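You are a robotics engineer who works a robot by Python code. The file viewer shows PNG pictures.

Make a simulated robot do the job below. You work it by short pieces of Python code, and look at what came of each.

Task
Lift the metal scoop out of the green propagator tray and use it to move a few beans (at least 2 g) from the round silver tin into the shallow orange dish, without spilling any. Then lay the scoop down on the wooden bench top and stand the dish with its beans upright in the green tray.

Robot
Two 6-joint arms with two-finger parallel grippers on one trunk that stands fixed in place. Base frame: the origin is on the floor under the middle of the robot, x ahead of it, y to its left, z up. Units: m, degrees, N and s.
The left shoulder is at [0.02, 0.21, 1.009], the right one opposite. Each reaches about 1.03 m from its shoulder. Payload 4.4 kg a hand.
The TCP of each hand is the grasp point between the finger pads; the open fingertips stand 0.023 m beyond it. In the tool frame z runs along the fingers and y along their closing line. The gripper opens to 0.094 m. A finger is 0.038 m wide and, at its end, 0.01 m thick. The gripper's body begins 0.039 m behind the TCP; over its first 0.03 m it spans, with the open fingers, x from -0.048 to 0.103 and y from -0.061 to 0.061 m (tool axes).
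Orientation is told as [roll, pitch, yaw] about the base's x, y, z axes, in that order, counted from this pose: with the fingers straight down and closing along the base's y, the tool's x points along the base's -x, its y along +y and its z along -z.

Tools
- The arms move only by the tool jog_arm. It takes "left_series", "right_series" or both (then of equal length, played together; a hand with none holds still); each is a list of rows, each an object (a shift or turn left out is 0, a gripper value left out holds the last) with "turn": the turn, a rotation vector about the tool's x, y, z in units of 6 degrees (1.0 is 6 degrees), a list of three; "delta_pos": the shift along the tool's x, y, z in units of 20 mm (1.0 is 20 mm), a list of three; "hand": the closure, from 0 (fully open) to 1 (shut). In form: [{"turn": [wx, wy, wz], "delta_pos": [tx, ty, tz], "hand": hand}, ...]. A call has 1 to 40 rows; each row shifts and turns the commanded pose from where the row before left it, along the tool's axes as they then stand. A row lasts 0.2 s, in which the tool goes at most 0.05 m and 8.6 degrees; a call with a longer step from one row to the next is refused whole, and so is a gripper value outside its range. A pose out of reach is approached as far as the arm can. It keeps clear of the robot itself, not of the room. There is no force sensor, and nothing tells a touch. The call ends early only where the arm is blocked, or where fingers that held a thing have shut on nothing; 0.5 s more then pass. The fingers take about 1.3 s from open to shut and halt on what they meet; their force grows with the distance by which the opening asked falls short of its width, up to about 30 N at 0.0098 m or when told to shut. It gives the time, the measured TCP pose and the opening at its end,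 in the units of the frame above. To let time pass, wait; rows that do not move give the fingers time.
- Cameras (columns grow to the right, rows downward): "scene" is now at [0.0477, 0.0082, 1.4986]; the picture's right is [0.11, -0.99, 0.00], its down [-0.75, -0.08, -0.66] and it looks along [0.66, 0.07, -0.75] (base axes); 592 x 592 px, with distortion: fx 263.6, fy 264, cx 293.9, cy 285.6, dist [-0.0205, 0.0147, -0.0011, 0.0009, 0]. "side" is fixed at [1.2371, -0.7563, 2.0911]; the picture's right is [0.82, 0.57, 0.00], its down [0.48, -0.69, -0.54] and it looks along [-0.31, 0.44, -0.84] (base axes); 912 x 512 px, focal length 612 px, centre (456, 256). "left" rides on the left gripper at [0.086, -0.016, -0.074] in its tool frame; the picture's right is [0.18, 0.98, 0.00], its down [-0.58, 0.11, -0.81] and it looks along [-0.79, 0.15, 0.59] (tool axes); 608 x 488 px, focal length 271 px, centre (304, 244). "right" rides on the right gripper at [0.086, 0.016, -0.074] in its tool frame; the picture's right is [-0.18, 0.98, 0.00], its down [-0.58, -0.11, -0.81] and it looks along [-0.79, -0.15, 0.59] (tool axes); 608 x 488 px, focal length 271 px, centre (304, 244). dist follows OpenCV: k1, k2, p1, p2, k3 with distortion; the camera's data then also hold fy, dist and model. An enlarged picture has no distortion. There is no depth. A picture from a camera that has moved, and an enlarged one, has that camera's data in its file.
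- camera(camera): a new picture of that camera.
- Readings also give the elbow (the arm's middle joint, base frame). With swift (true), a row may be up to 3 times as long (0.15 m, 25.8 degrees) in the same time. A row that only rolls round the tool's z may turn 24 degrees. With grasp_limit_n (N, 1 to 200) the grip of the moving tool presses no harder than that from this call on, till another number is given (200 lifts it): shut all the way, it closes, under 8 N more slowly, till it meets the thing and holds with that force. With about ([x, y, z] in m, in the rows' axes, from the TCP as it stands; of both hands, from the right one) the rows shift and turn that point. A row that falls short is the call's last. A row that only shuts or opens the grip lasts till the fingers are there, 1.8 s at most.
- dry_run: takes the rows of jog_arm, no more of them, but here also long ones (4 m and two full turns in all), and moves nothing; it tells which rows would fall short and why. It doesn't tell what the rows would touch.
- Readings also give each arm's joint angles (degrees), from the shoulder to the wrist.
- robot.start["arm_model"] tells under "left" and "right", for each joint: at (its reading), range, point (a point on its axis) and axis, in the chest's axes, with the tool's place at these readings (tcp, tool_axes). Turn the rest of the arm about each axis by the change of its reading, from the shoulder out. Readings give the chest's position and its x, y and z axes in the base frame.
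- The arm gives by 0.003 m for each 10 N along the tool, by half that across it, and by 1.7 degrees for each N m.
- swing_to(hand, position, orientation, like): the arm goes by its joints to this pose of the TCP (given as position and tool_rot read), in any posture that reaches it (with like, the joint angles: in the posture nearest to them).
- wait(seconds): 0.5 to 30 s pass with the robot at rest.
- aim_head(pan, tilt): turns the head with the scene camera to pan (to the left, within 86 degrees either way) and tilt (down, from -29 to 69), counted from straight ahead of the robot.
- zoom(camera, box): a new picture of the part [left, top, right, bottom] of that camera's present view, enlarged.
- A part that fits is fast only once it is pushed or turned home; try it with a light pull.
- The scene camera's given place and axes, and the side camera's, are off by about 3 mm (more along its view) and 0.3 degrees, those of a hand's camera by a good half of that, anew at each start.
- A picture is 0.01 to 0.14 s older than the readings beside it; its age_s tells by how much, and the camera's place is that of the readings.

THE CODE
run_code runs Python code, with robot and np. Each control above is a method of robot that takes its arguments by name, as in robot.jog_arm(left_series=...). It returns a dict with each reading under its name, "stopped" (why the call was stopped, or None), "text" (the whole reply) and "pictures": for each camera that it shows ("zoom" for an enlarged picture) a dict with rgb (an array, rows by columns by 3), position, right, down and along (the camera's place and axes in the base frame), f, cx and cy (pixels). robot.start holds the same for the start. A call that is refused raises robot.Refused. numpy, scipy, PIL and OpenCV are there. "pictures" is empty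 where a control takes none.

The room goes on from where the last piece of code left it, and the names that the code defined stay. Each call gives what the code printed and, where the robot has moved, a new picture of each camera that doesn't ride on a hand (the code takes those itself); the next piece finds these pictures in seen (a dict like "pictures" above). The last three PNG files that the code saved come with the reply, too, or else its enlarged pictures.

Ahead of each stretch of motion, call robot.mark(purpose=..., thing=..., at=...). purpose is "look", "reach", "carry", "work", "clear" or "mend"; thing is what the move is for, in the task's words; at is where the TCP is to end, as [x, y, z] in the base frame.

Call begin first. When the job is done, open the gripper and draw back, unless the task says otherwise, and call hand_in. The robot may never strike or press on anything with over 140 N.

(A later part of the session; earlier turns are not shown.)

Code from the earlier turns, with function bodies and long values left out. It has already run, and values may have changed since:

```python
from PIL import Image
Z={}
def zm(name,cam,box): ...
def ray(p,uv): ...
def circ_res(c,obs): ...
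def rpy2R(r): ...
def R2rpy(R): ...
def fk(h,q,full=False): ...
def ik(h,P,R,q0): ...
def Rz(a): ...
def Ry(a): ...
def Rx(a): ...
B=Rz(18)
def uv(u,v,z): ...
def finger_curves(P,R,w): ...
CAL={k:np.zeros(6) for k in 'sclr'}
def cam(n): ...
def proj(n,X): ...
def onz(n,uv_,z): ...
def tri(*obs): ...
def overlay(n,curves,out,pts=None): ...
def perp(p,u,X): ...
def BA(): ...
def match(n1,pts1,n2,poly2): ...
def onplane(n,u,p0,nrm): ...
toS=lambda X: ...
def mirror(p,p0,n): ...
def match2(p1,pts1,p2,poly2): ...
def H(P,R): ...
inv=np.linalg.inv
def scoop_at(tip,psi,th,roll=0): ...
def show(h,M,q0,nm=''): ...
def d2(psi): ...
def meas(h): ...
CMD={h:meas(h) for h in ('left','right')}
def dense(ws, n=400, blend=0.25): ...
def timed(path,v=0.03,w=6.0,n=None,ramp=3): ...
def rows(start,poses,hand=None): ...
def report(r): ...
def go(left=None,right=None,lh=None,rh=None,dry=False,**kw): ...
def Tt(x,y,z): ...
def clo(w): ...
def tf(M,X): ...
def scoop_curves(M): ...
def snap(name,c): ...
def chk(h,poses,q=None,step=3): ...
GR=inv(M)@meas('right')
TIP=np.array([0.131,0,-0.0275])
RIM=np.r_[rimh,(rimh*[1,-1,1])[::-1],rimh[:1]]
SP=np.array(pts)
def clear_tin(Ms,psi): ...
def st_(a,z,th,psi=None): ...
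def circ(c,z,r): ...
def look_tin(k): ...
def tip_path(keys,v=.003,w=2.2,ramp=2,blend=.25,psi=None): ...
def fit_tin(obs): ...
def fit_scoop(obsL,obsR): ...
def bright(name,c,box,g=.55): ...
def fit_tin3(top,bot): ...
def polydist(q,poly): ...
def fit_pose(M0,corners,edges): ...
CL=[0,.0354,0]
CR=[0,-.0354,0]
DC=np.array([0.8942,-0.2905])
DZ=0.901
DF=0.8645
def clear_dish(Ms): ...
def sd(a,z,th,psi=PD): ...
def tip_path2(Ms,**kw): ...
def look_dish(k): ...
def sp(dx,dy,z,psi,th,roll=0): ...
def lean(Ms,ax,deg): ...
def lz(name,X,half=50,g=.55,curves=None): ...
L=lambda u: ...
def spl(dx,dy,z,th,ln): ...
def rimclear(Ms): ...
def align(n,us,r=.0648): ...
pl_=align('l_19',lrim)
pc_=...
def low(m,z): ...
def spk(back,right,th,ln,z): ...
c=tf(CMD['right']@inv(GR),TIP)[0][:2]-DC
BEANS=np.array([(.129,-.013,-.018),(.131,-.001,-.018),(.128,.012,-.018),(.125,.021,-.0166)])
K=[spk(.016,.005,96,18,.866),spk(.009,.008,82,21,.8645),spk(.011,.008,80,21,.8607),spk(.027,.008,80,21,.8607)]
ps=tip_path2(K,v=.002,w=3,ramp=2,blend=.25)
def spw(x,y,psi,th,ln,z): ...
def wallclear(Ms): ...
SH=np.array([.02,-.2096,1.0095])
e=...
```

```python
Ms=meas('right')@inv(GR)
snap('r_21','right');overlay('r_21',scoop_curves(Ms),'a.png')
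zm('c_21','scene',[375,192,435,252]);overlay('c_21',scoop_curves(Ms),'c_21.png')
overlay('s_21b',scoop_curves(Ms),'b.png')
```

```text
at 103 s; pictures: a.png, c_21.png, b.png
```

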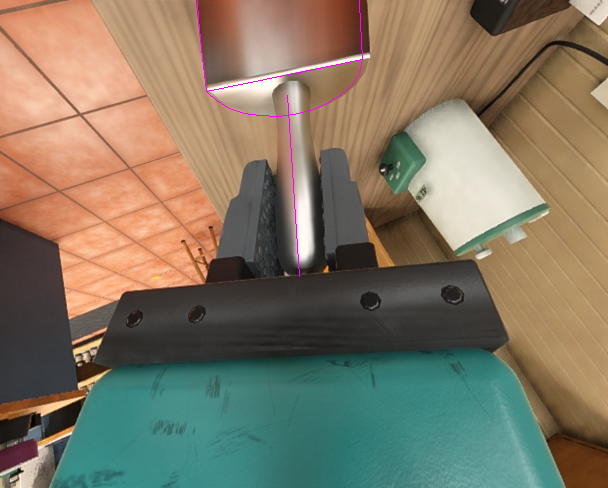

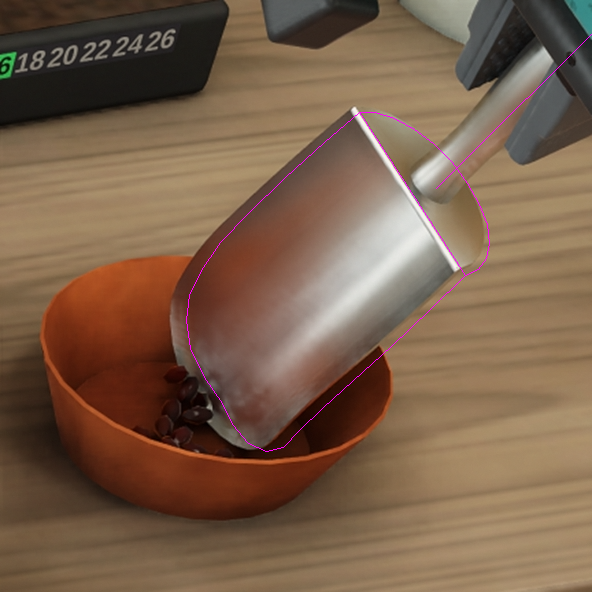

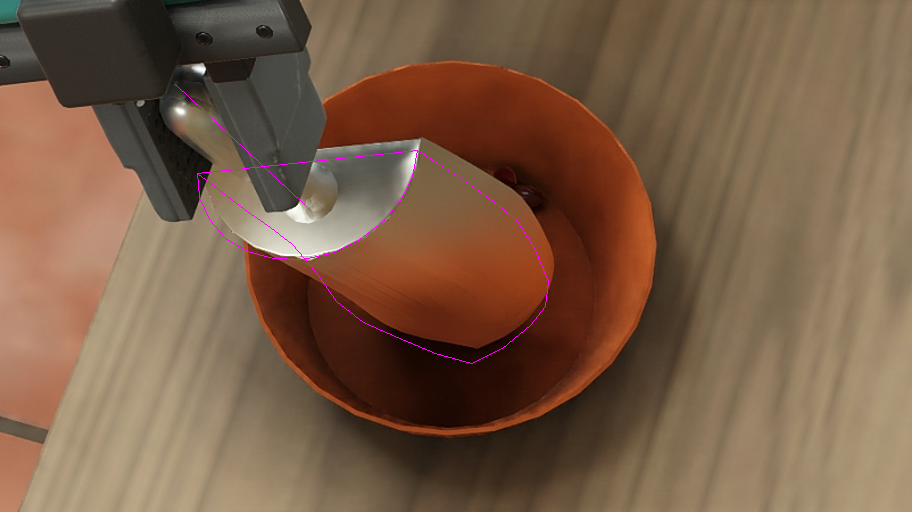

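```python
CAL['x']=np.zeros(6)
Z['x_21']=dict(pl_);Z['x_21']['rgb']=Z['l_21']['rgb']
Mf=fit_pose(Ms,[('c_21',CR,(354,108)),('c_21',CL,(459,270)),('s_21b',CR,(421,138))],
 [('x_21',[L(u) for u in [(540,0),(470,160),(398,320),(388,370),(405,432),(440,475),(600,541),(680,532),(760,495),(810,435),(880,315),(950,150),(1008,0)]]),
  ('c_21b',[(382,0),(290,90),(245,150),(225,200),(226,260),(300,405),(345,429),(375,424),(420,385),(500,315),(590,230)]),('s_21b',[(480,170),(520,195),(545,230)])])
print(tf(Mf,TIP),tf(Mf,RIM)[:,2].min())
for a,b in [((463,492),(232,311)),((498,503),(252,335)),((527,508),(270,350)),((558,532),(266,376)),((523,553),(226,367))]:
    X,e=tri((pl_,L(a)),(pc_,b));print(X,tf(inv(Mf),X),e)
overlay('c_21',scoop_curves(Mf),'c_21.png');overlay('x_21',scoop_curves(Mf),'a.png');overlay('s_21b',scoop_curves(Mf),'b.png')
GR_old=GR.copy();GRn=inv(Mf)@meas('right');print(GRn)
for psi in (120,140,160,180,200):
    for th,ln in ((80,0),(84,0),(80,-6),(84,-6),(80,-12)):
        e=DC-.022*d2(psi)+.008*d2(psi+90);m=spw(*e,psi,th,ln,.864);w=tf(m@GRn,[0,0,-.177])[0]
        print(psi,th,ln,e,round(np.linalg.norm(w-SH),3),round(wallclear(m),4),(tf(m,BEANS)[0,2]-.864).round(4))
```

```text
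d [-0.6761 -1.7669  2.5345] [-0.6662 -3.0306 -0.029 ] 0.0009339258783196465
[[ 0.9103 -0.2976  0.8665]] 0.8645737868725883
[ 0.914  -0.2853  0.8768] [[ 0.127  -0.0126 -0.0177]] [0.0001, 0.0001]
[ 0.9098 -0.2907  0.873 ] [[ 0.1276 -0.0053 -0.0204]] [0.0001, 0.0001]
[ 0.9063 -0.295   0.8711] [[ 0.127   0.0002 -0.0222]] [0.0003, 0.0003]
[ 0.8994 -0.2939  0.8688] [[ 0.1283  0.0061 -0.0179]] [0.0001, 0.0001]
[ 0.9012 -0.2842  0.8693] [[ 0.1318 -0.0002 -0.0111]] [0.0, 0.0]
[[ 0.5439  0.0055  0.8392 -0.0648]
 [-0.0092 -0.9999  0.0126  0.0008]
 [ 0.8391 -0.0145 -0.5437 -0.0039]
 [ 0.      0.      0.      1.    ]]
120 80 0 [ 0.8983 -0.3136] 0.879 0.0128 0.0036
120 84 0 [ 0.8983 -0.3136] 0.864 0.0128 0.003
120 80 -6 [ 0.8983 -0.3136] 0.909 0.0161 0.0022
120 84 -6 [ 0.8983 -0.3136] 0.895 0.0161 0.0016
120 80 -12 [ 0.8983 -0.3136] 0.938 0.0196 0.001
140 80 0 [ 0.9059 -0.3108] 0.871 0.0128 0.0036
140 84 0 [ 0.9059 -0.3108] 0.851 0.0128 0.003
140 80 -6 [ 0.9059 -0.3108] 0.893 0.0161 0.0022
140 84 -6 [ 0.9059 -0.3108] 0.872 0.0161 0.0016
140 80 -12 [ 0.9059 -0.3108] 0.914 0.0196 0.001
160 80 0 [ 0.9121 -0.3055] 0.868 0.0128 0.0036
160 84 0 [ 0.9121 -0.3055] 0.844 0.0128 0.003
160 80 -6 [ 0.9121 -0.3055] 0.878 0.0161 0.0022
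160 84 -6 [ 0.9121 -0.3055] 0.853 0.0161 0.0016
160 80 -12 [ 0.9121 -0.3055] 0.888 0.0196 0.001
180 80 0 [ 0.9162 -0.2985] 0.869 0.0128 0.0036
180 84 0 [ 0.9162 -0.2985] 0.844 0.0128 0.003
180 80 -6 [ 0.9162 -0.2985] 0.866 0.0161 0.0022
180 84 -6 [ 0.9162 -0.2985] 0.841 0.0161 0.0016
180 80 -12 [ 0.9162 -0.2985] 0.863 0.0196 0.001
200 80 0 [ 0.9176 -0.2905] 0.875 0.0128 0.0036
200 84 0 [ 0.9176 -0.2905] 0.852 0.0128 0.003
200 80 -6 [ 0.9176 -0.2905] 0.859 0.0161 0.0022
200 84 -6 [ 0.9176 -0.2905] 0.836 0.0161 0.0016
200 80 -12 [ 0.9176 -0.2905] 0.843 0.0196 0.001
at 103 s; pictures: c_21.png, a.png, b.png
```

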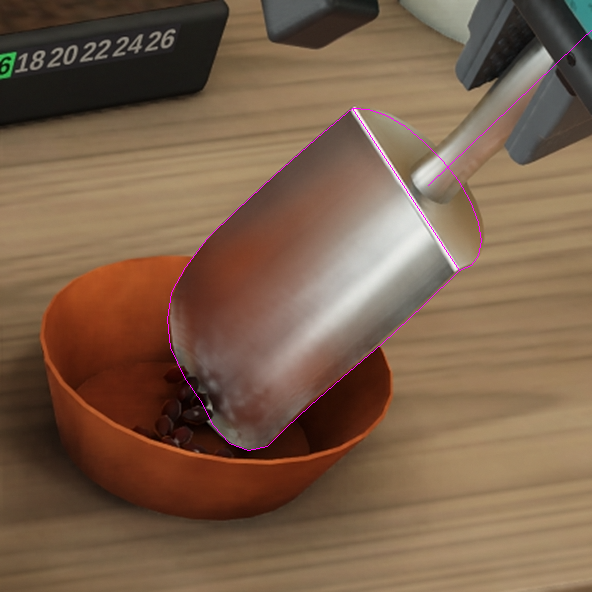

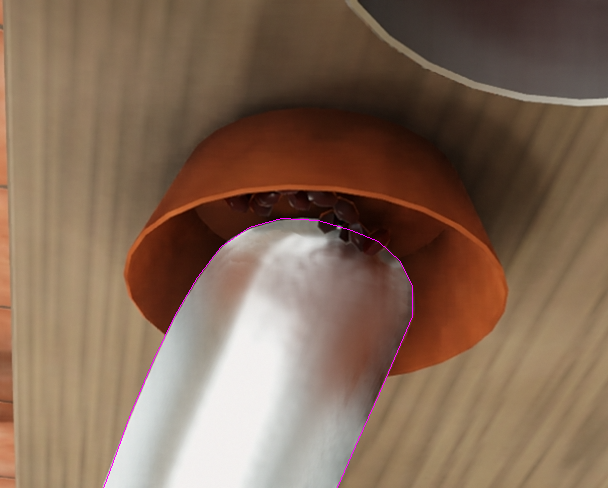

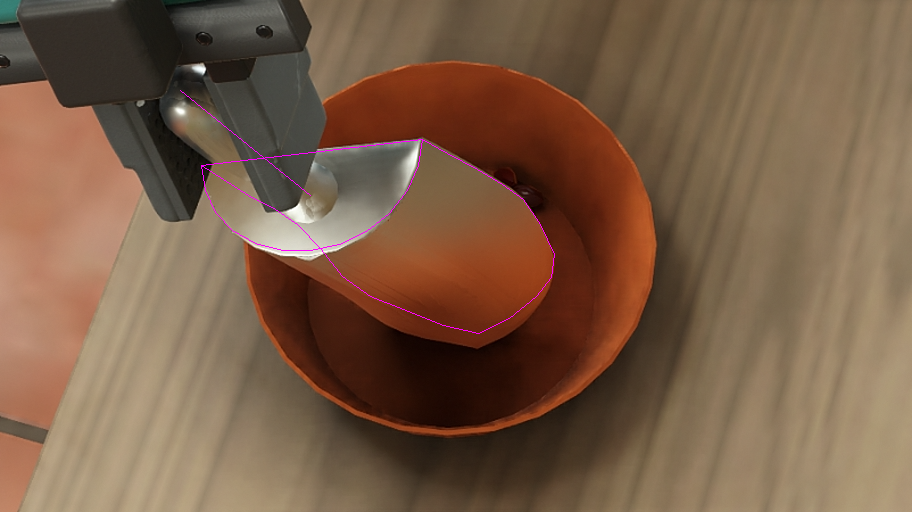

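```python
GR=GRn
P2=190
def w2(back,z,th=84,ln=-9):
    e=DC-back*d2(P2)+.012*d2(P2+90);return spw(*e,P2,th,ln,z)
K=[spw(.908,-.301,128,80,18,.873),spw(.907,-.302,160,86,5,.875),w2(.013,.873,85,-7),w2(.013,.8665)]
for m in K+[w2(.03,.864)]: print(tf(m,TIP),tf(m,BEANS)[:,2],wallclear(m),np.linalg.norm(tf(m@GR,[0,0,-.177])[0]-SH))
ps=tip_path2(K,v=.003,w=5,ramp=2,blend=.3)
print(len(ps),min(wallclear(m@inv(GR)) for m in ps));e=chk('right',ps,step=4);assert e<1e-3
r=go(right=ps+[w2(.03,.864)@GR],dry=True);assert 'every row' in r['text']
robot.mark(purpose='mend',thing='beans stuck on the scoop lip',at=[float(x) for x in ps[-1][:3,3]])
r=go(right=ps);Ms=meas('right')@inv(GR);print(tf(Ms,TIP))
lz('l_22',[*DC,.885]);bright('s_22b','side',[405,280,505,370],.55);bright('c_22b','scene',[378,210,416,248],.5)
```

```text
[[ 0.908  -0.301   0.8744]] [0.8818 0.8763 0.8751 0.8753] 0.019426133471835125 0.8012780087823247
[[ 0.907 -0.302  0.875]] [0.8788 0.8757 0.8776 0.8799] 0.017777122936299607 0.821026548927383
[[ 0.9091 -0.3001  0.873 ]] [0.8742 0.8737 0.8783 0.8824] 0.0185961965031975 0.8241073967320746
[[ 0.9091 -0.3001  0.8665]] [0.8674 0.8673 0.8723 0.8768] 0.016754214774270942 0.8252652232002476
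[[ 0.9258 -0.2971  0.864 ]] [0.8649 0.8648 0.8698 0.8743] 0.010699376682562003 0.8406715322732105
21 0.01675421477427086
0 [ 0.861 -0.354  1.048] [ -1.  50.   0.  60. -36.  46.  79.] 0.0
4 [ 0.869 -0.346  1.063] [ -2.  51.   0.  56. -36.  49.  69.] 0.0
8 [ 0.885 -0.328  1.069] [ -3.  54.   0.  50. -34.  52.  47.] 0.0
12 [ 0.895 -0.307  1.071] [ -4.  56.   0.  46. -31.  53.  26.] 0.0
16 [ 0.899 -0.284  1.07 ] [ -5.  57.   0.  45. -29.  53.   6.] 0.0
20 [ 0.901 -0.271  1.061] [ -6.  58.   0.  45. -31.  54.   3.] 0.0
max joint step 5.438790635927738
every row is in reach
t 107.5 stopped None
left [0.7307, 0.0594, 1.13] [0.0, -14.0, -72.0] w 0.094 q [-21.7, 44.2, 0.0, 64.2, -8.2, 70.2, -48.3] err mm [ 0.7 -0.6  0. ] deg [-0. -0. -0.]
right [0.8992, -0.27, 1.0609] [-10.4, -27.0, 14.0] w 0.0215 q [-6.2, 57.2, 0.0, 45.7, -31.1, 53.0, 3.2] err mm [-1.7  1.  -0.5] deg [-0.15 -0.32  0.03]
[[ 0.9084 -0.2984  0.8659]]
at 108 s; pictures: scene, side, l_22.png, s_22b.png, c_22b.png
```

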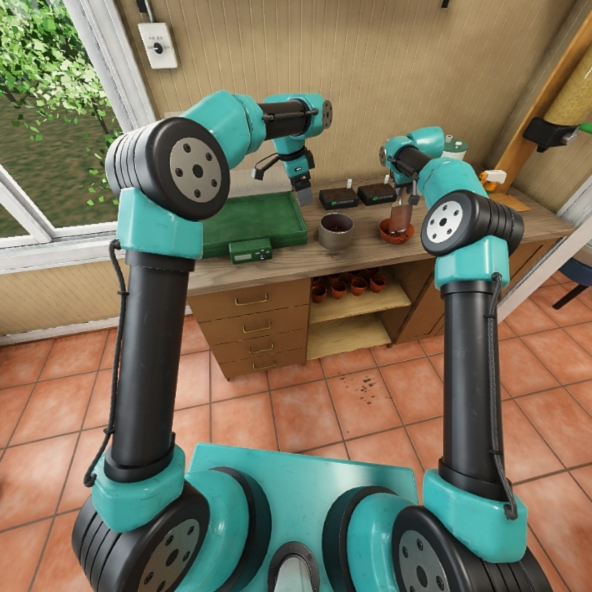

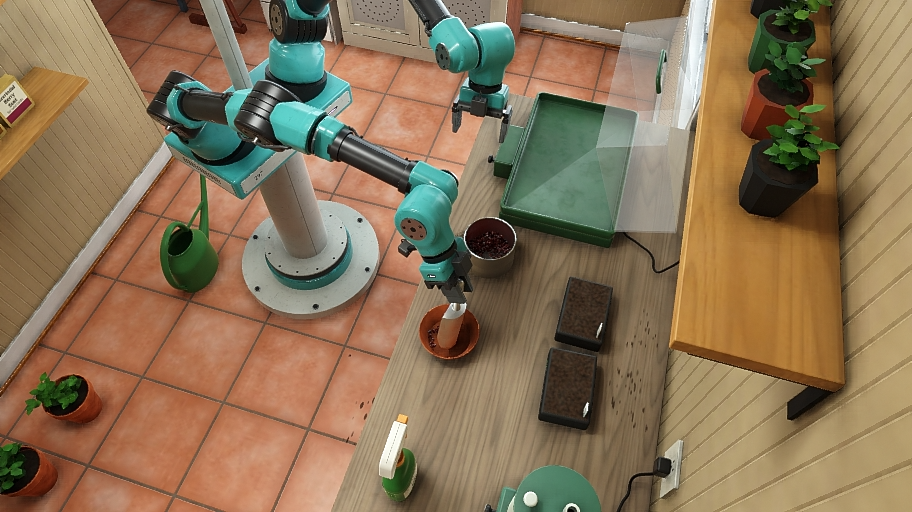

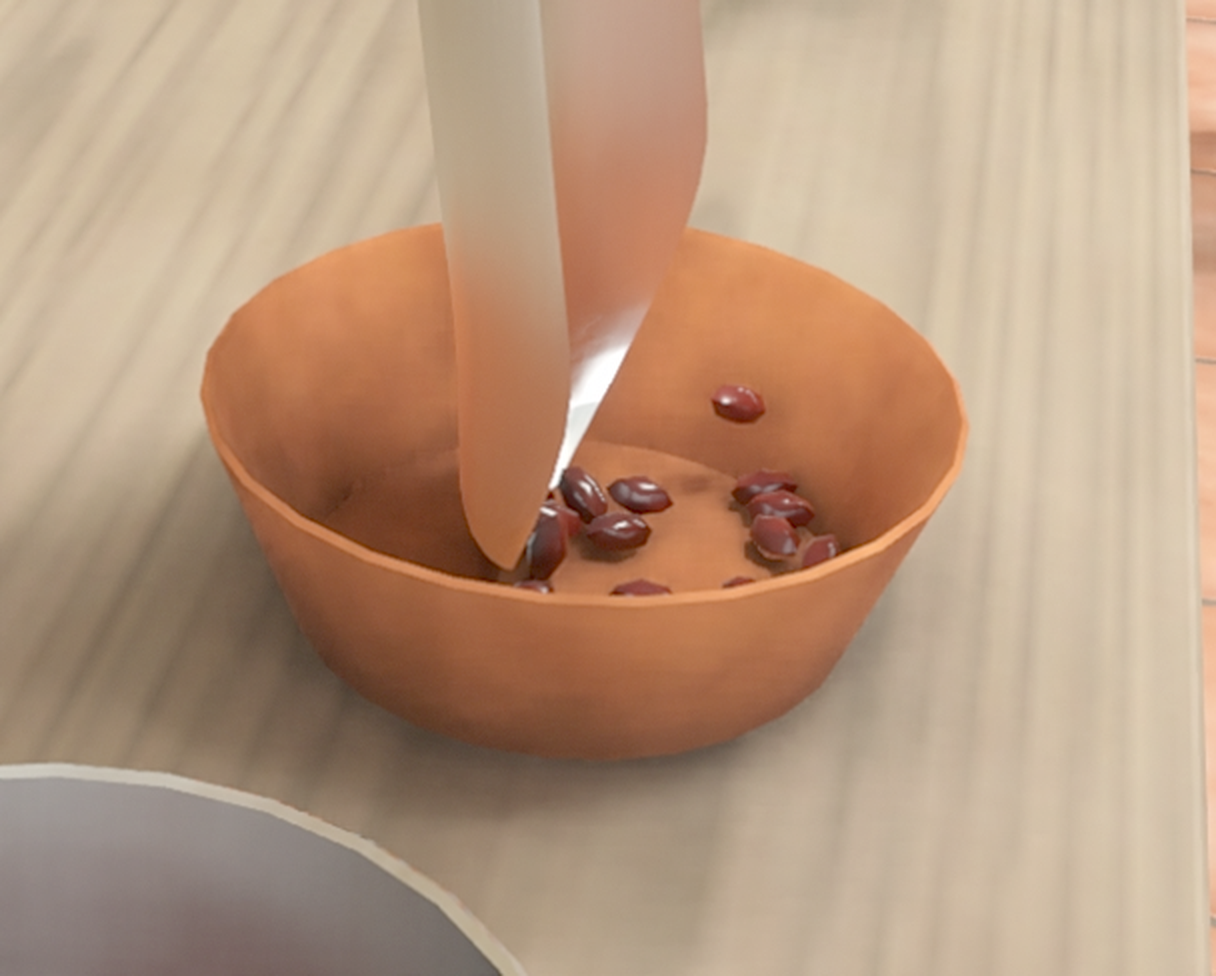

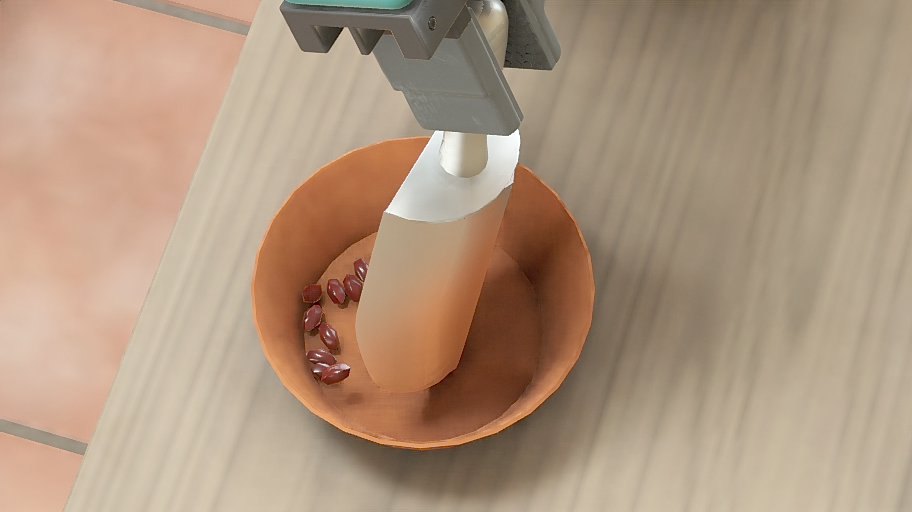

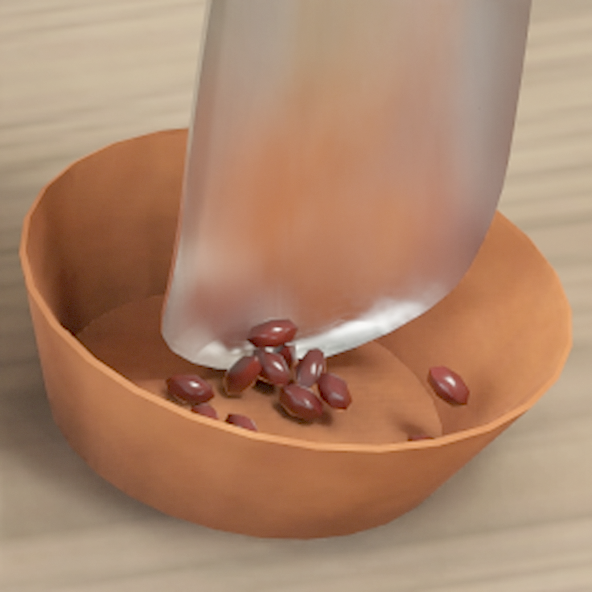

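```python
for a,b in [((738,403),(448,386)),((640,495),(335,391)),((617,532),(301,401)),((583,492),(311,368)),((560,522),(273,368)),((546,548),(241,376)),((533,592),(190,389))]:
    X,e=tri((pl_,L(a)),(pc_,b));S=tf(inv(Ms),X);print(X,S,e,'was at',tf(Mf,S))
print(tri((pl_,L((738,403))),('s_22b',(337,373))))
lz('l_22c',[*DC,.885],curves=scoop_curves(Ms));zm('c_22c','scene',[378,210,416,248]);overlay('c_22c',scoop_curves(Ms),'c_22c.png')
```

```text
[ 0.883  -0.3313  0.8813] [[0.1232 0.03   0.0041]] [0.0001, 0.0001] was at [[ 0.8668 -0.2898  0.8692]]
[ 0.8908 -0.3084  0.8717] [[ 0.1283  0.0076 -0.0081]] [0.0001, 0.0001] was at [[ 0.8927 -0.2868  0.8703]]
[ 0.8917 -0.3015  0.8674] [[ 0.1312  0.0004 -0.0105]] [0.0001, 0.0001] was at [[ 0.9003 -0.2841  0.8697]]
[ 0.8999 -0.3041  0.8715] [[ 0.1271  0.0049 -0.0177]] [0.0, 0.0] was at [[ 0.9001 -0.2936  0.8703]]
[ 0.8997 -0.2949  0.8706] [[ 0.1264 -0.0042 -0.0191]] [0.0003, 0.0003] was at [[ 0.908  -0.2906  0.8739]]
[ 0.8985 -0.2876  0.8691] [[ 0.1268 -0.0117 -0.0192]] [0.0002, 0.0002] was at [[ 0.9141 -0.287   0.8764]]
[ 0.8942 -0.2752  0.868 ] [[ 0.1261 -0.0247 -0.0171]] [0.0008, 0.0008] was at [[ 0.9232 -0.2794  0.8822]]
(array([ 0.8828, -0.3302,  0.8819]), [0.0002, 0.0002])
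at 108 s; pictures: l_22c.png, c_22c.png
```

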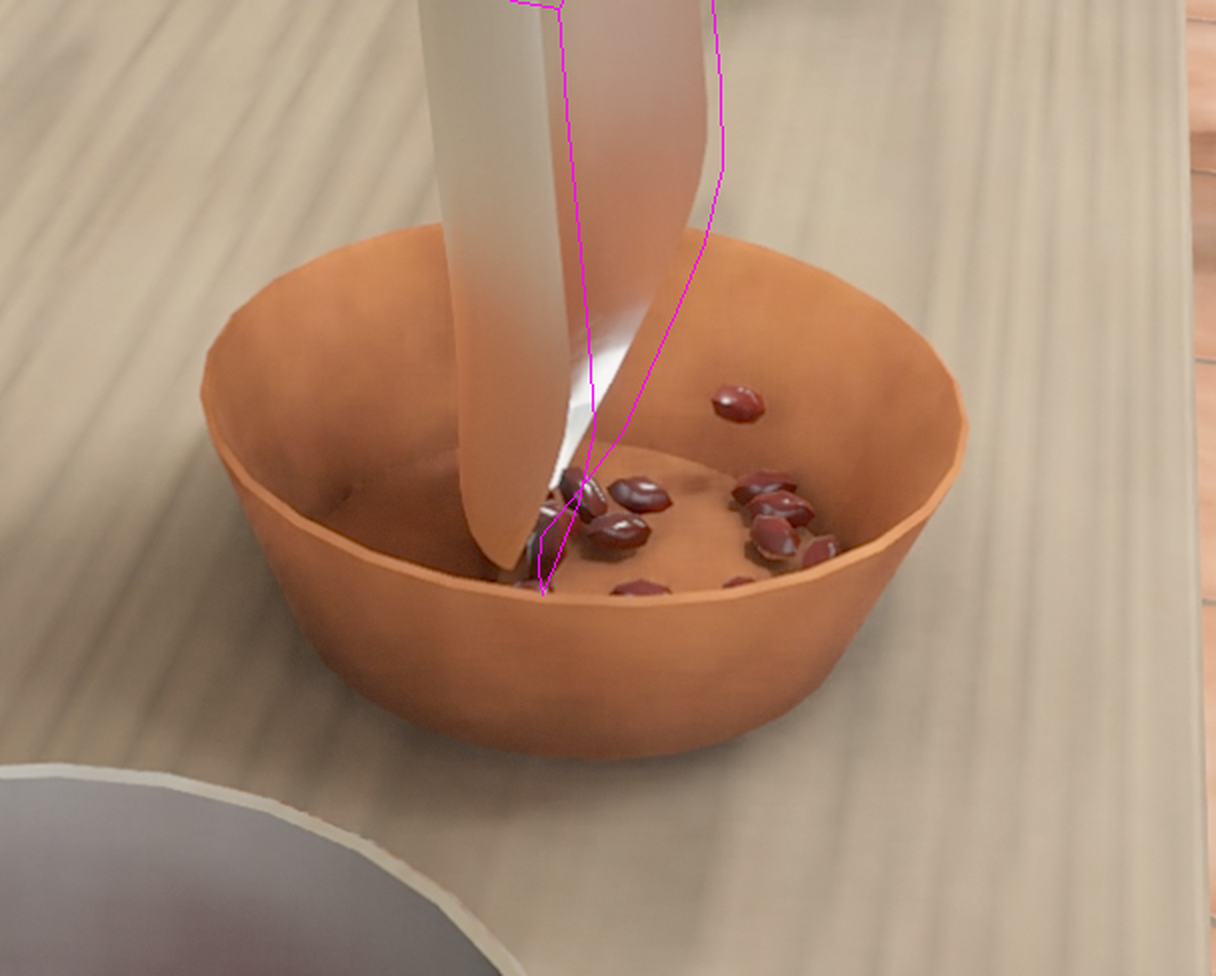

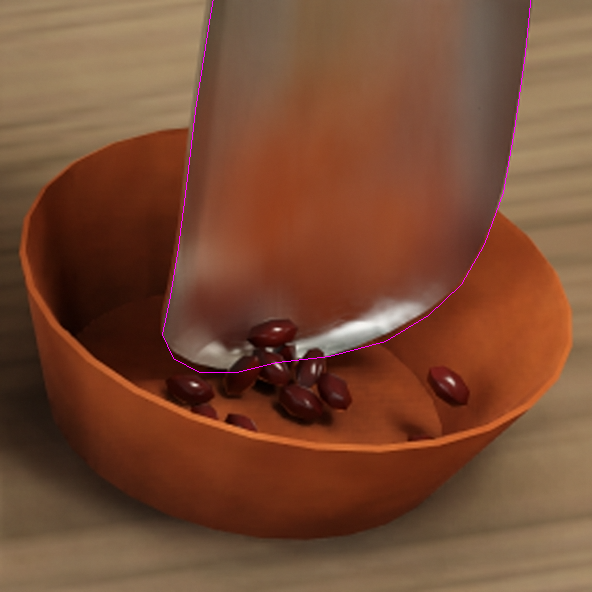

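```python
ps=tip_path2([w2(.015,.8642),w2(.032,.8642,85,-9)],v=.002,w=3,ramp=2,blend=.25)
print(len(ps),min(wallclear(m@inv(GR)) for m in ps));e=chk('right',ps,step=4);assert e<1e-3
r=go(right=ps,dry=True);assert 'every row' in r['text']
robot.mark(purpose='mend',thing='beans stuck on the scoop lip',at=[float(x) for x in ps[-1][:3,3]])
r=go(right=ps);Ms=meas('right')@inv(GR);print(tf(Ms,TIP))
lz('l_23',[*DC,.885]);bright('s_23b','side',[405,280,505,370],.55);bright('c_23b','scene',[378,210,416,248],.5)
```

```text
12 0.009211223200531152
0 [ 0.901 -0.271  1.061] [ -6.  58.   0.  44. -31.  54.   3.] 0.0
4 [ 0.907 -0.27   1.059] [ -6.  59.   0.  42. -31.  54.   2.] 0.0
8 [ 0.913 -0.269  1.059] [ -6.  61.   0.  39. -30.  55.   1.] 0.0
11 [ 0.916 -0.268  1.059] [ -6.  62.   0.  37. -30.  56.   1.] 0.0
max joint step 1.2273123980349538
every row is in reach
t 110.3 stopped None
left [0.7307, 0.0595, 1.13] [0.0, -14.0, -72.0] w 0.094 q [-21.7, 44.2, 0.0, 64.2, -8.2, 70.2, -48.3] err mm [ 0.7 -0.5  0. ] deg [-0. -0. -0.]
right [0.9154, -0.2676, 1.0582] [-10.7, -27.6, 14.3] w 0.0215 q [-6.2, 61.2, 0.0, 37.7, -29.8, 55.9, 0.7] err mm [-0.9  0.7 -0.8] deg [ 0.02  0.04 -0.14]
[[ 0.9268 -0.2964  0.8634]]
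at 111 s; pictures: scene, side, l_23.png, s_23b.png, c_23b.png
```

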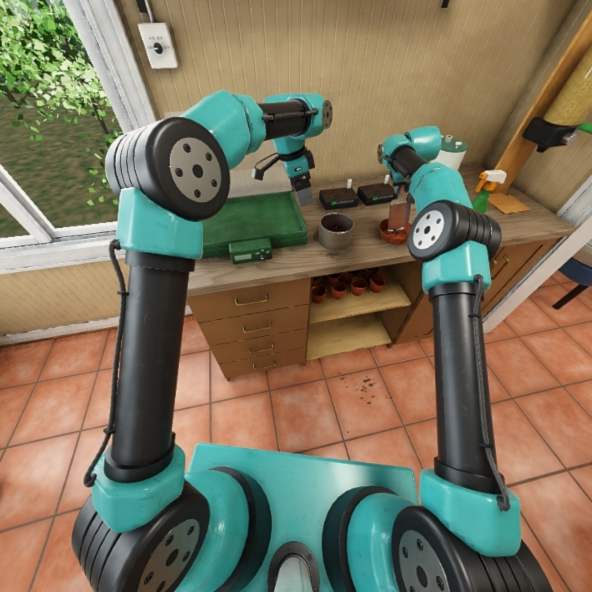

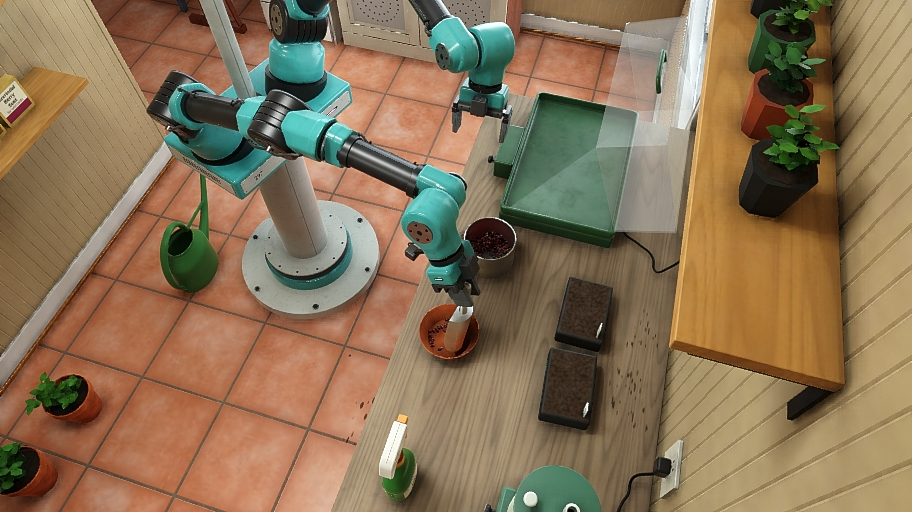

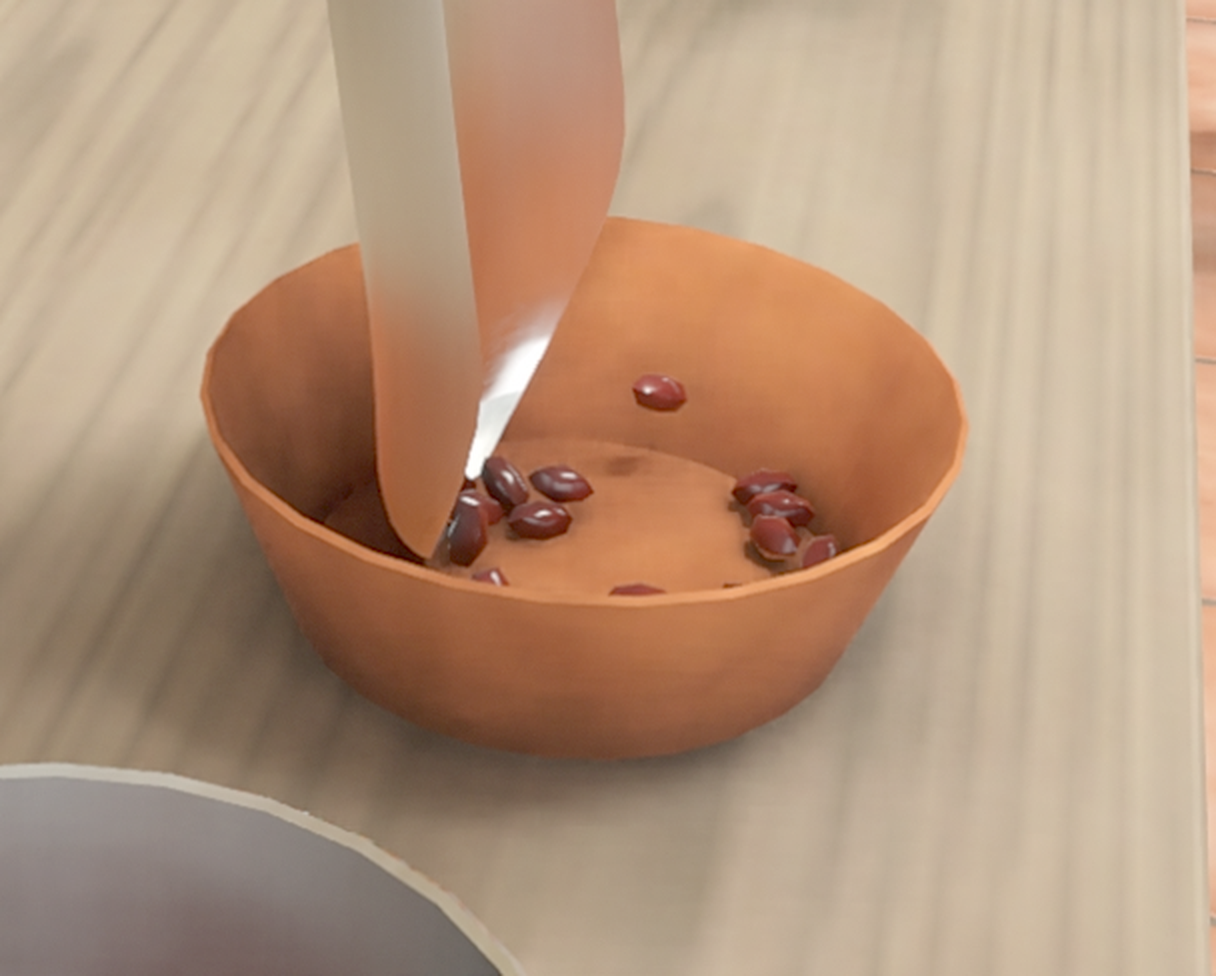

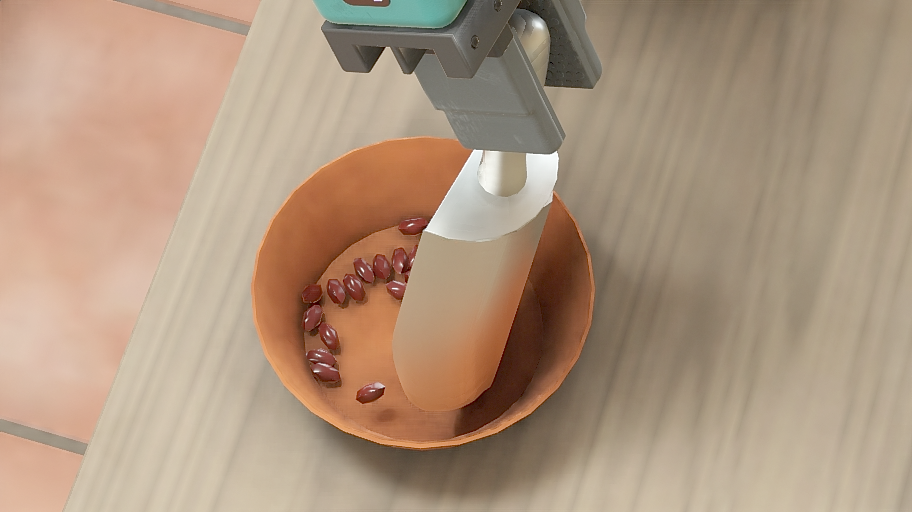

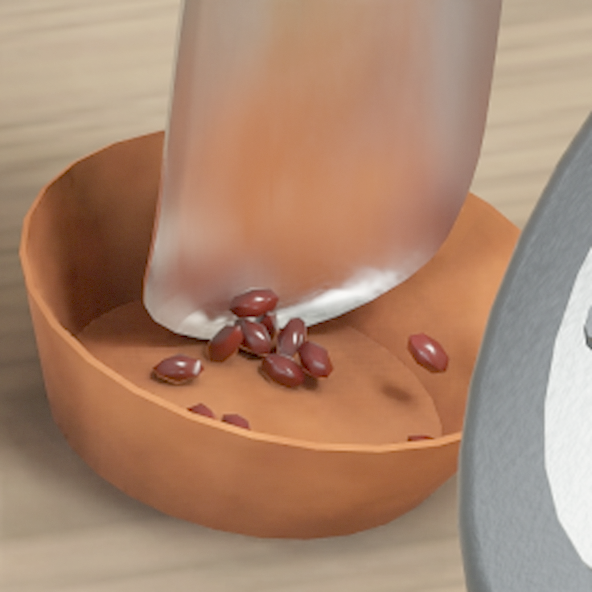

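```python
def w3(back,z,th,lat=0,ln=0,psi=190):
    e=DC-back*d2(psi)+lat*d2(psi+90);return lean(scoop_at([*e,z],psi,th),np.r_[d2(psi),0],-ln)
K=[w3(.026,.882,92,.006,-5),w3(.022,.897,118),w3(.022,.910,148)]
ps=tip_path2(K,v=.005,w=4,ramp=2,blend=.3)
print(len(ps),[round(rimclear(m@inv(GR))*1000) for m in ps]);e=chk('right',ps,step=3);assert e<1e-3
print([ (B.T@tf(m,(.105,.016,-.06))[0]).round(3) for m in ps[::4]+ps[-1:]])
r=go(right=ps,dry=True)
```

```text
20 [17, 18, 20, 22, 24, 26, 27, 28, 28, 29, 29, 29, 29, 28, 26, 25, 23, 21, 19, 18]
0 [ 0.914 -0.269  1.06 ] [ -6.  61.   0.  39. -30.  55.   1.] 0.0
3 [ 0.894 -0.278  1.072] [ -5.  53.   0.  54. -29.  43.   4.] 0.0
6 [ 0.858 -0.291  1.075] [ -3.  43.   0.  76. -38.  21.  15.] 0.0
9 [ 0.821 -0.302  1.066] [  10.   38.    0.   87. -162.   -2.  134.] 0.05
12 [ 0.788 -0.31   1.048] [   9.   35.    0.   96. -164.   13.  138.] 0.2378
15 [ 0.761 -0.315  1.023] [   9.   35.    0.  105. -164.   31.  143.] 0.4076
18 [ 0.742 -0.318  0.996] [   9.   38.    0.  111. -164.   51.  149.] 0.545
19 [ 0.74  -0.318  0.994] [   9.   38.    0.  111. -164.   53.  150.] 0.5562
max joint step 57.3853106290667
Traceback (most recent call last):
  File "code64", line 6, in <module>
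    print(len(ps),[round(rimclear(m@inv(GR))*1000) for m in ps]);e=chk('right',ps,step=3);assert e<1e-3
                                                                                                 ^^^^^^
AssertionError
at 111 s; pictures: none, as the robot has not moved
```

```python
K=[w3(.024,.882,92,.006,0,178),w3(.022,.896,116,psi=150),w3(.022,.908,148,psi=152)]
ps=tip_path2(K,v=.005,w=4,ramp=2,blend=.3)
print(len(ps),[round(rimclear(m@inv(GR))*1000) for m in ps]);e=chk('right',ps,step=3);assert e<1e-3
CAMB=np.array([(x,y,z) for x in (.075,.11) for y in (0,.034) for z in (-.055,-.10)])
print([((tf(m,CAMB)@B)[:,0].max().round(3),tf(m,CAMB)[:,2].min().round(3)) for m in ps[::3]+ps[-1:]])
r=go(right=ps,dry=True)
```

```text
23 [17, 18, 20, 21, 22, 24, 25, 26, 27, 28, 28, 29, 29, 29, 29, 28, 27, 26, 24, 22, 19, 17, 17]
0 [ 0.915 -0.27   1.06 ] [ -6.  61.   0.  38. -30.  55.   2.] 0.0
3 [ 0.895 -0.289  1.072] [ -5.  53.   0.  53. -32.  44.  15.] 0.0
6 [ 0.869 -0.288  1.076] [ -4.  46.   0.  73. -54.  31.  46.] 0.0
9 [ 0.846 -0.274  1.072] [ -4.  42.   0.  86. -90.  31.  87.] 0.0
12 [ 0.826 -0.256  1.065] [  -4.   42.    0.   93. -110.   40.  114.] 0.0
15 [ 0.8   -0.238  1.047] [  -4.   42.    0.  101. -128.   52.  134.] 0.0
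18 [ 0.775 -0.226  1.022] [  -2.   44.    0.  107. -143.   66.  146.] 0.0
21 [ 0.757 -0.218  0.994] [  -0.   49.    0.  110. -152.   80.  153.] 0.0
22 [ 0.756 -0.218  0.992] [  -0.   49.    0.  110. -153.   82.  153.] 0.0
max joint step 14.632388898773428
[(np.float64(0.701), np.float64(1.051)), (np.float64(0.684), np.float64(1.056)), (np.float64(0.67), np.float64(1.046)), (np.float64(0.666), np.float64(1.026)), (np.float64(0.668), np.float64(1.004)), (np.float64(0.659), np.float64(0.967)), (np.float64(0.646), np.float64(0.924)), (np.float64(0.64), np.float64(0.885)), (np.float64(0.64), np.float64(0.88))]
every row is in reach
at 111 s; pictures: scene, side
```

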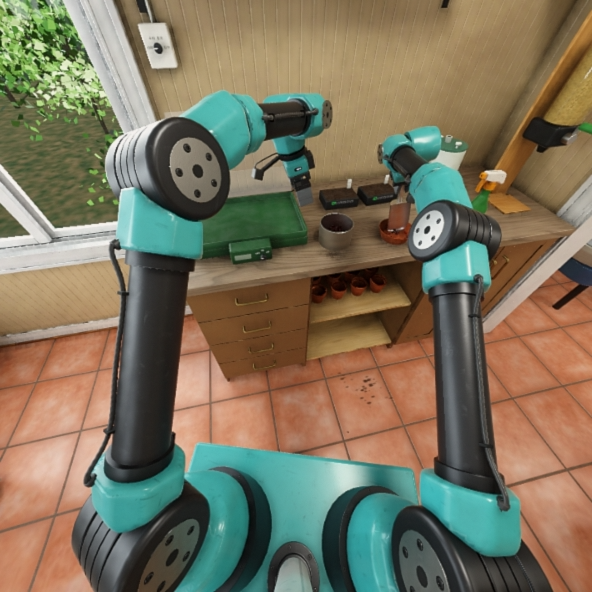

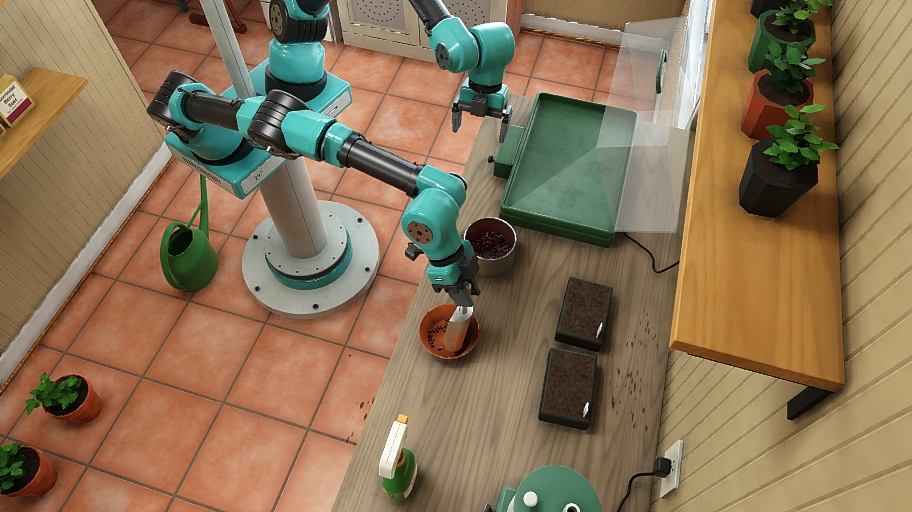

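```python
robot.mark(purpose='mend',thing='tip the last beans off the scoop into the dish',at=[float(x) for x in ps[-1][:3,3]])
r=go(right=ps);Ms=meas('right')@inv(GR);print(tf(Ms,TIP))
lz('l_24',[*DC,.885]);bright('s_24b','side',[405,280,505,370],.55);bright('c_24b','scene',[378,210,416,248],.5)
```

```text
t 115.4 stopped None
left [0.7307, 0.0594, 1.13] [0.0, -14.0, -72.0] w 0.094 q [-21.7, 44.2, 0.0, 64.2, -8.2, 70.2, -48.3] err mm [ 0.7 -0.6  0. ] deg [-0. -0. -0.]
right [0.7546, -0.2174, 0.9921] [144.8, -88.8, -173.4] w 0.0214 q [-0.3, 49.0, 0.0, 110.3, -153.1, 81.9, 153.5] err mm [-1.   0.3  0.3] deg [-0.11 -0.04  0.16]
[[ 0.913  -0.3     0.9085]]
at 116 s; pictures: scene, side, l_24.png, s_24b.png, c_24b.png
```

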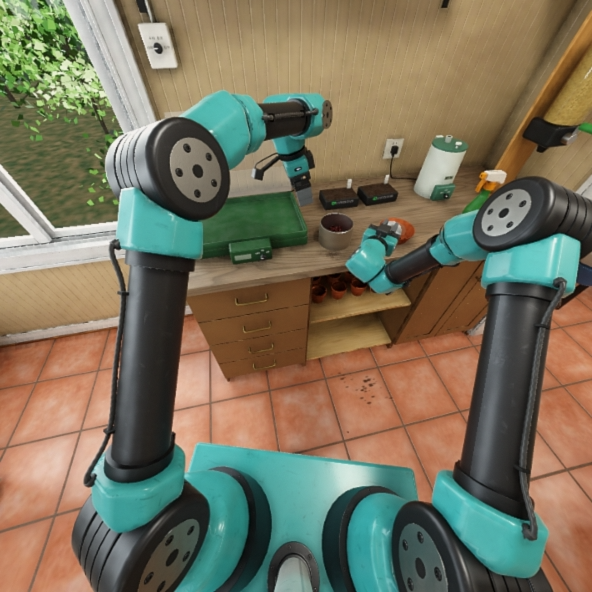

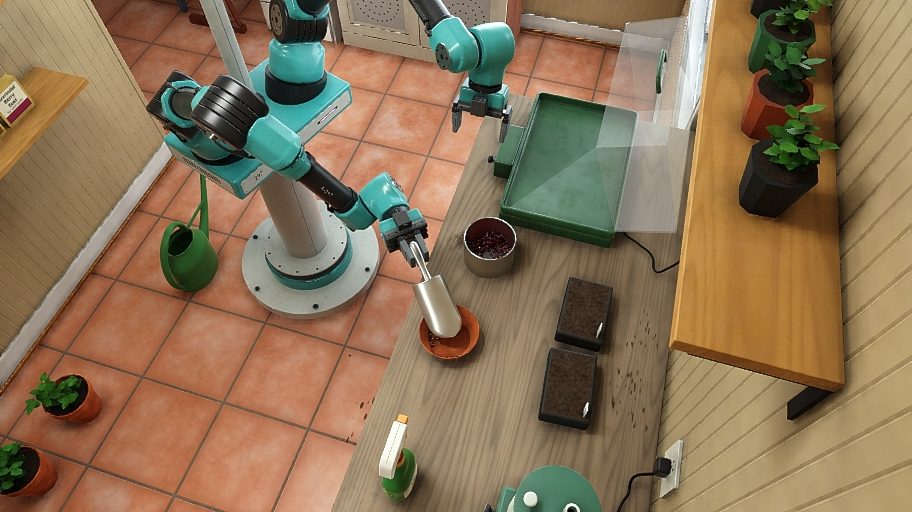

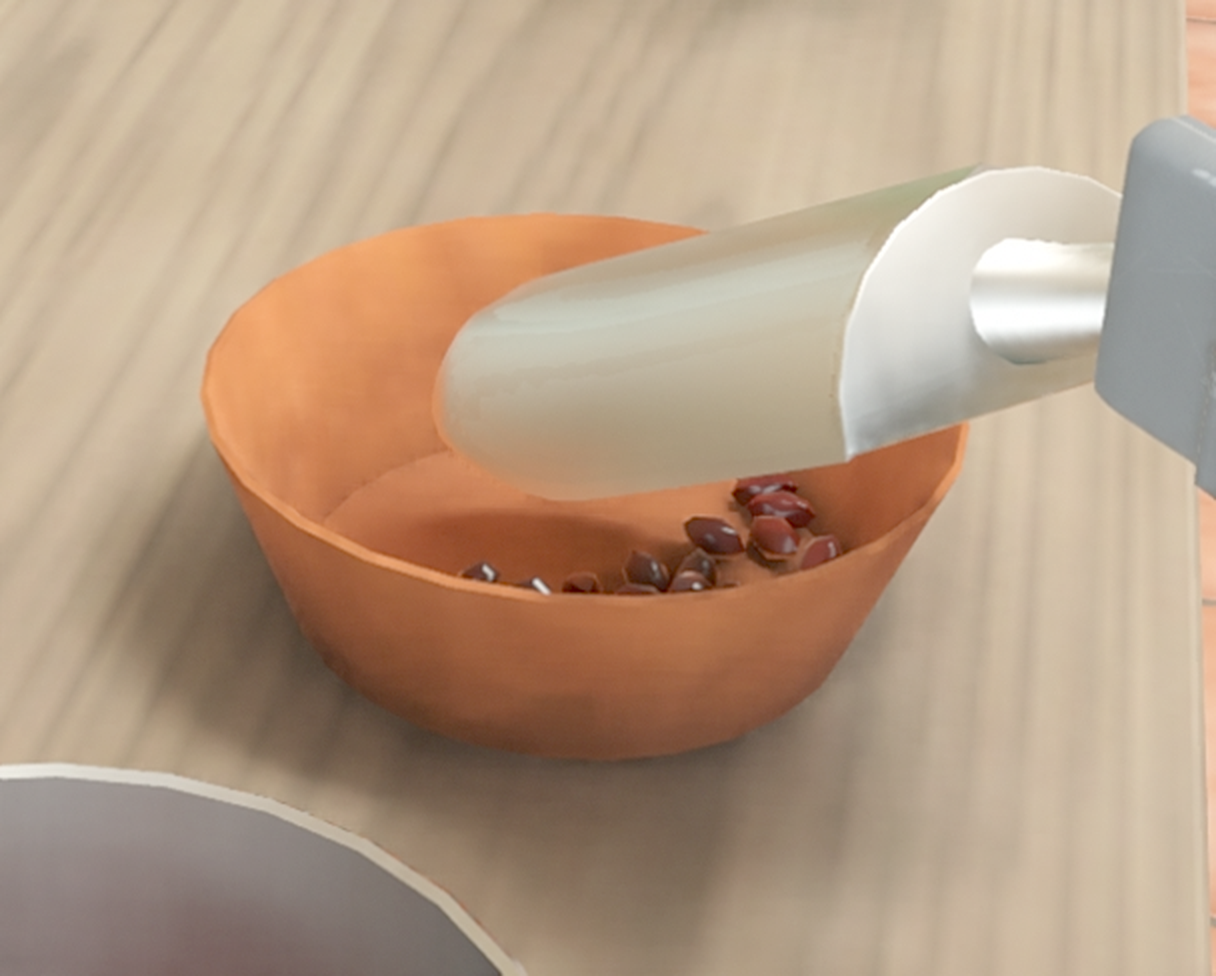

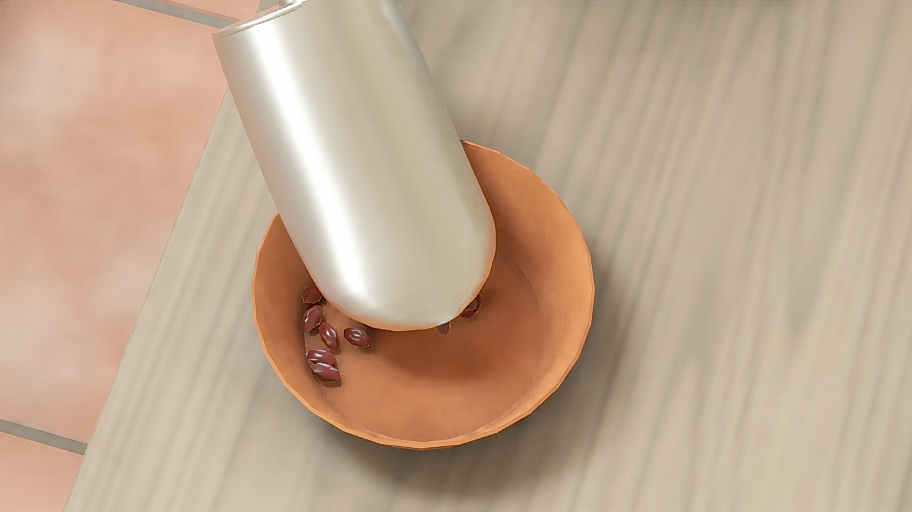

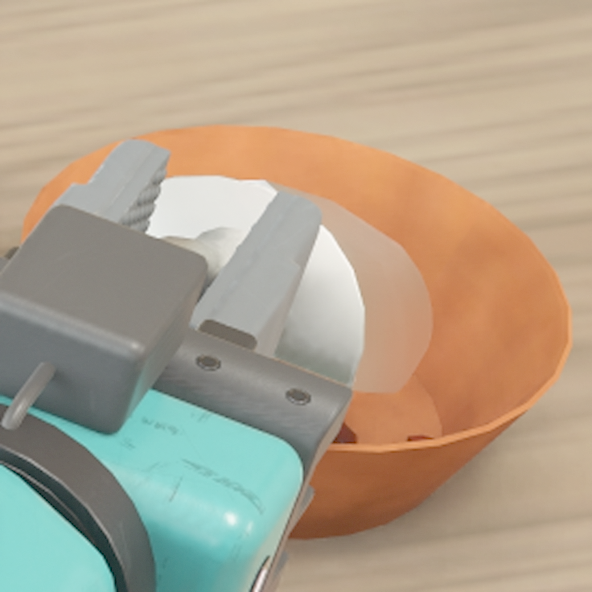

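```python
ends=tf(Ms,[(.135,-.0136,-.019),(.127,-.0126,-.018),(.131,0,-.0105),(.128,.005,-.0177),TIP])
print(proj('s_24b',ends));print((np.array([608,488])-proj(pl_,ends))*2)
for u in [(444,325),(470,307)]: print((np.array([608,488])-proj(pl_,onz('s_24b',u,.8685)))*2)
bright('s_24c','side',[428,320,468,350],.5)
snap('r_24','right');Image.fromarray(Z['r_24']['rgb']).save('a.png')
```

```text
[[479.2284 317.8884]
 [467.9732 299.2775]
 [437.4646 321.7194]
 [426.9469 321.1311]
 [448.1662 324.616 ]]
[[452.0427 365.712 ]
 [481.2847 365.5808]
 [541.8576 392.3306]
 [563.8538 343.0236]
 [516.7268 296.5205]]
[[528.4336 553.5386]]
[[475.6148 579.9504]]
at 116 s; pictures: s_24c.png, a.png
```

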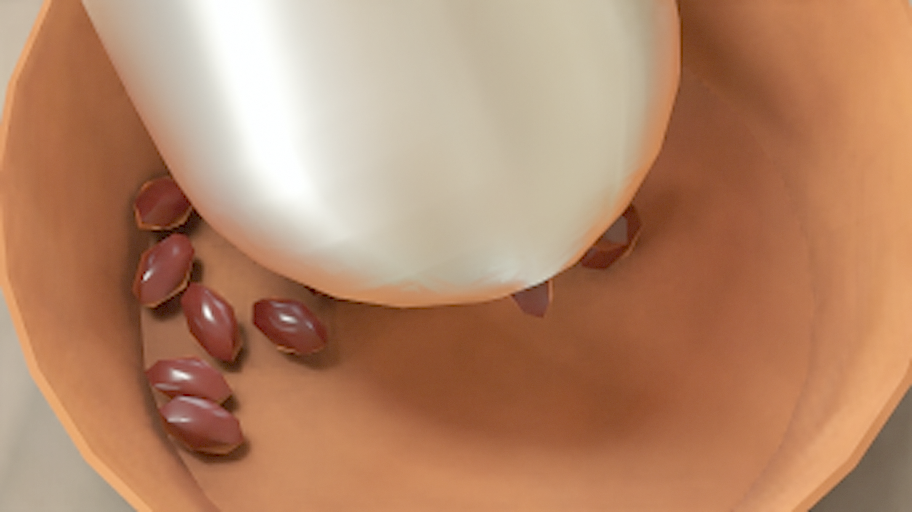

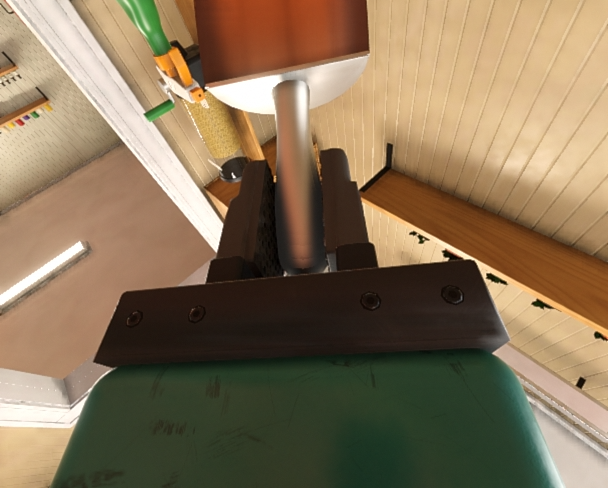

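```python
Z['x_24']=dict(pl_);Z['x_24']['rgb']=Z['l_24']['rgb']
Mf=fit_pose(Ms,[('x_24',CR,L((848,459))),('s_24b',CL,(212,33)),('c_24b',CL,(356,388))],
 [('x_24',[L(u) for u in [(780,469),(700,482),(620,497),(560,499),(500,480),(450,447)]]),
  ('s_24b',[(260,155),(300,262),(330,305),(380,328),(420,330),(470,301),(493,255)]),('c_24b',[(390,393),(420,365),(432,330)])])
print(tf(Mf,TIP))
print(tf(inv(Mf),onplane('s_24c',(540,316),tf(Mf,[0,0,-.018])[0],Mf[:3,2])))
overlay('x_24',scoop_curves(Mf),'a.png');overlay('s_24b',scoop_curves(Mf),'b.png')
```

```text
d [-1.1753 -0.6493  1.9821] [ 0.8418 -0.629   0.6065] 0.0022977742250822066
[[ 0.9102 -0.2998  0.906 ]]
[[ 0.137  -0.0015 -0.018 ]]
at 116 s; pictures: a.png, b.png
```

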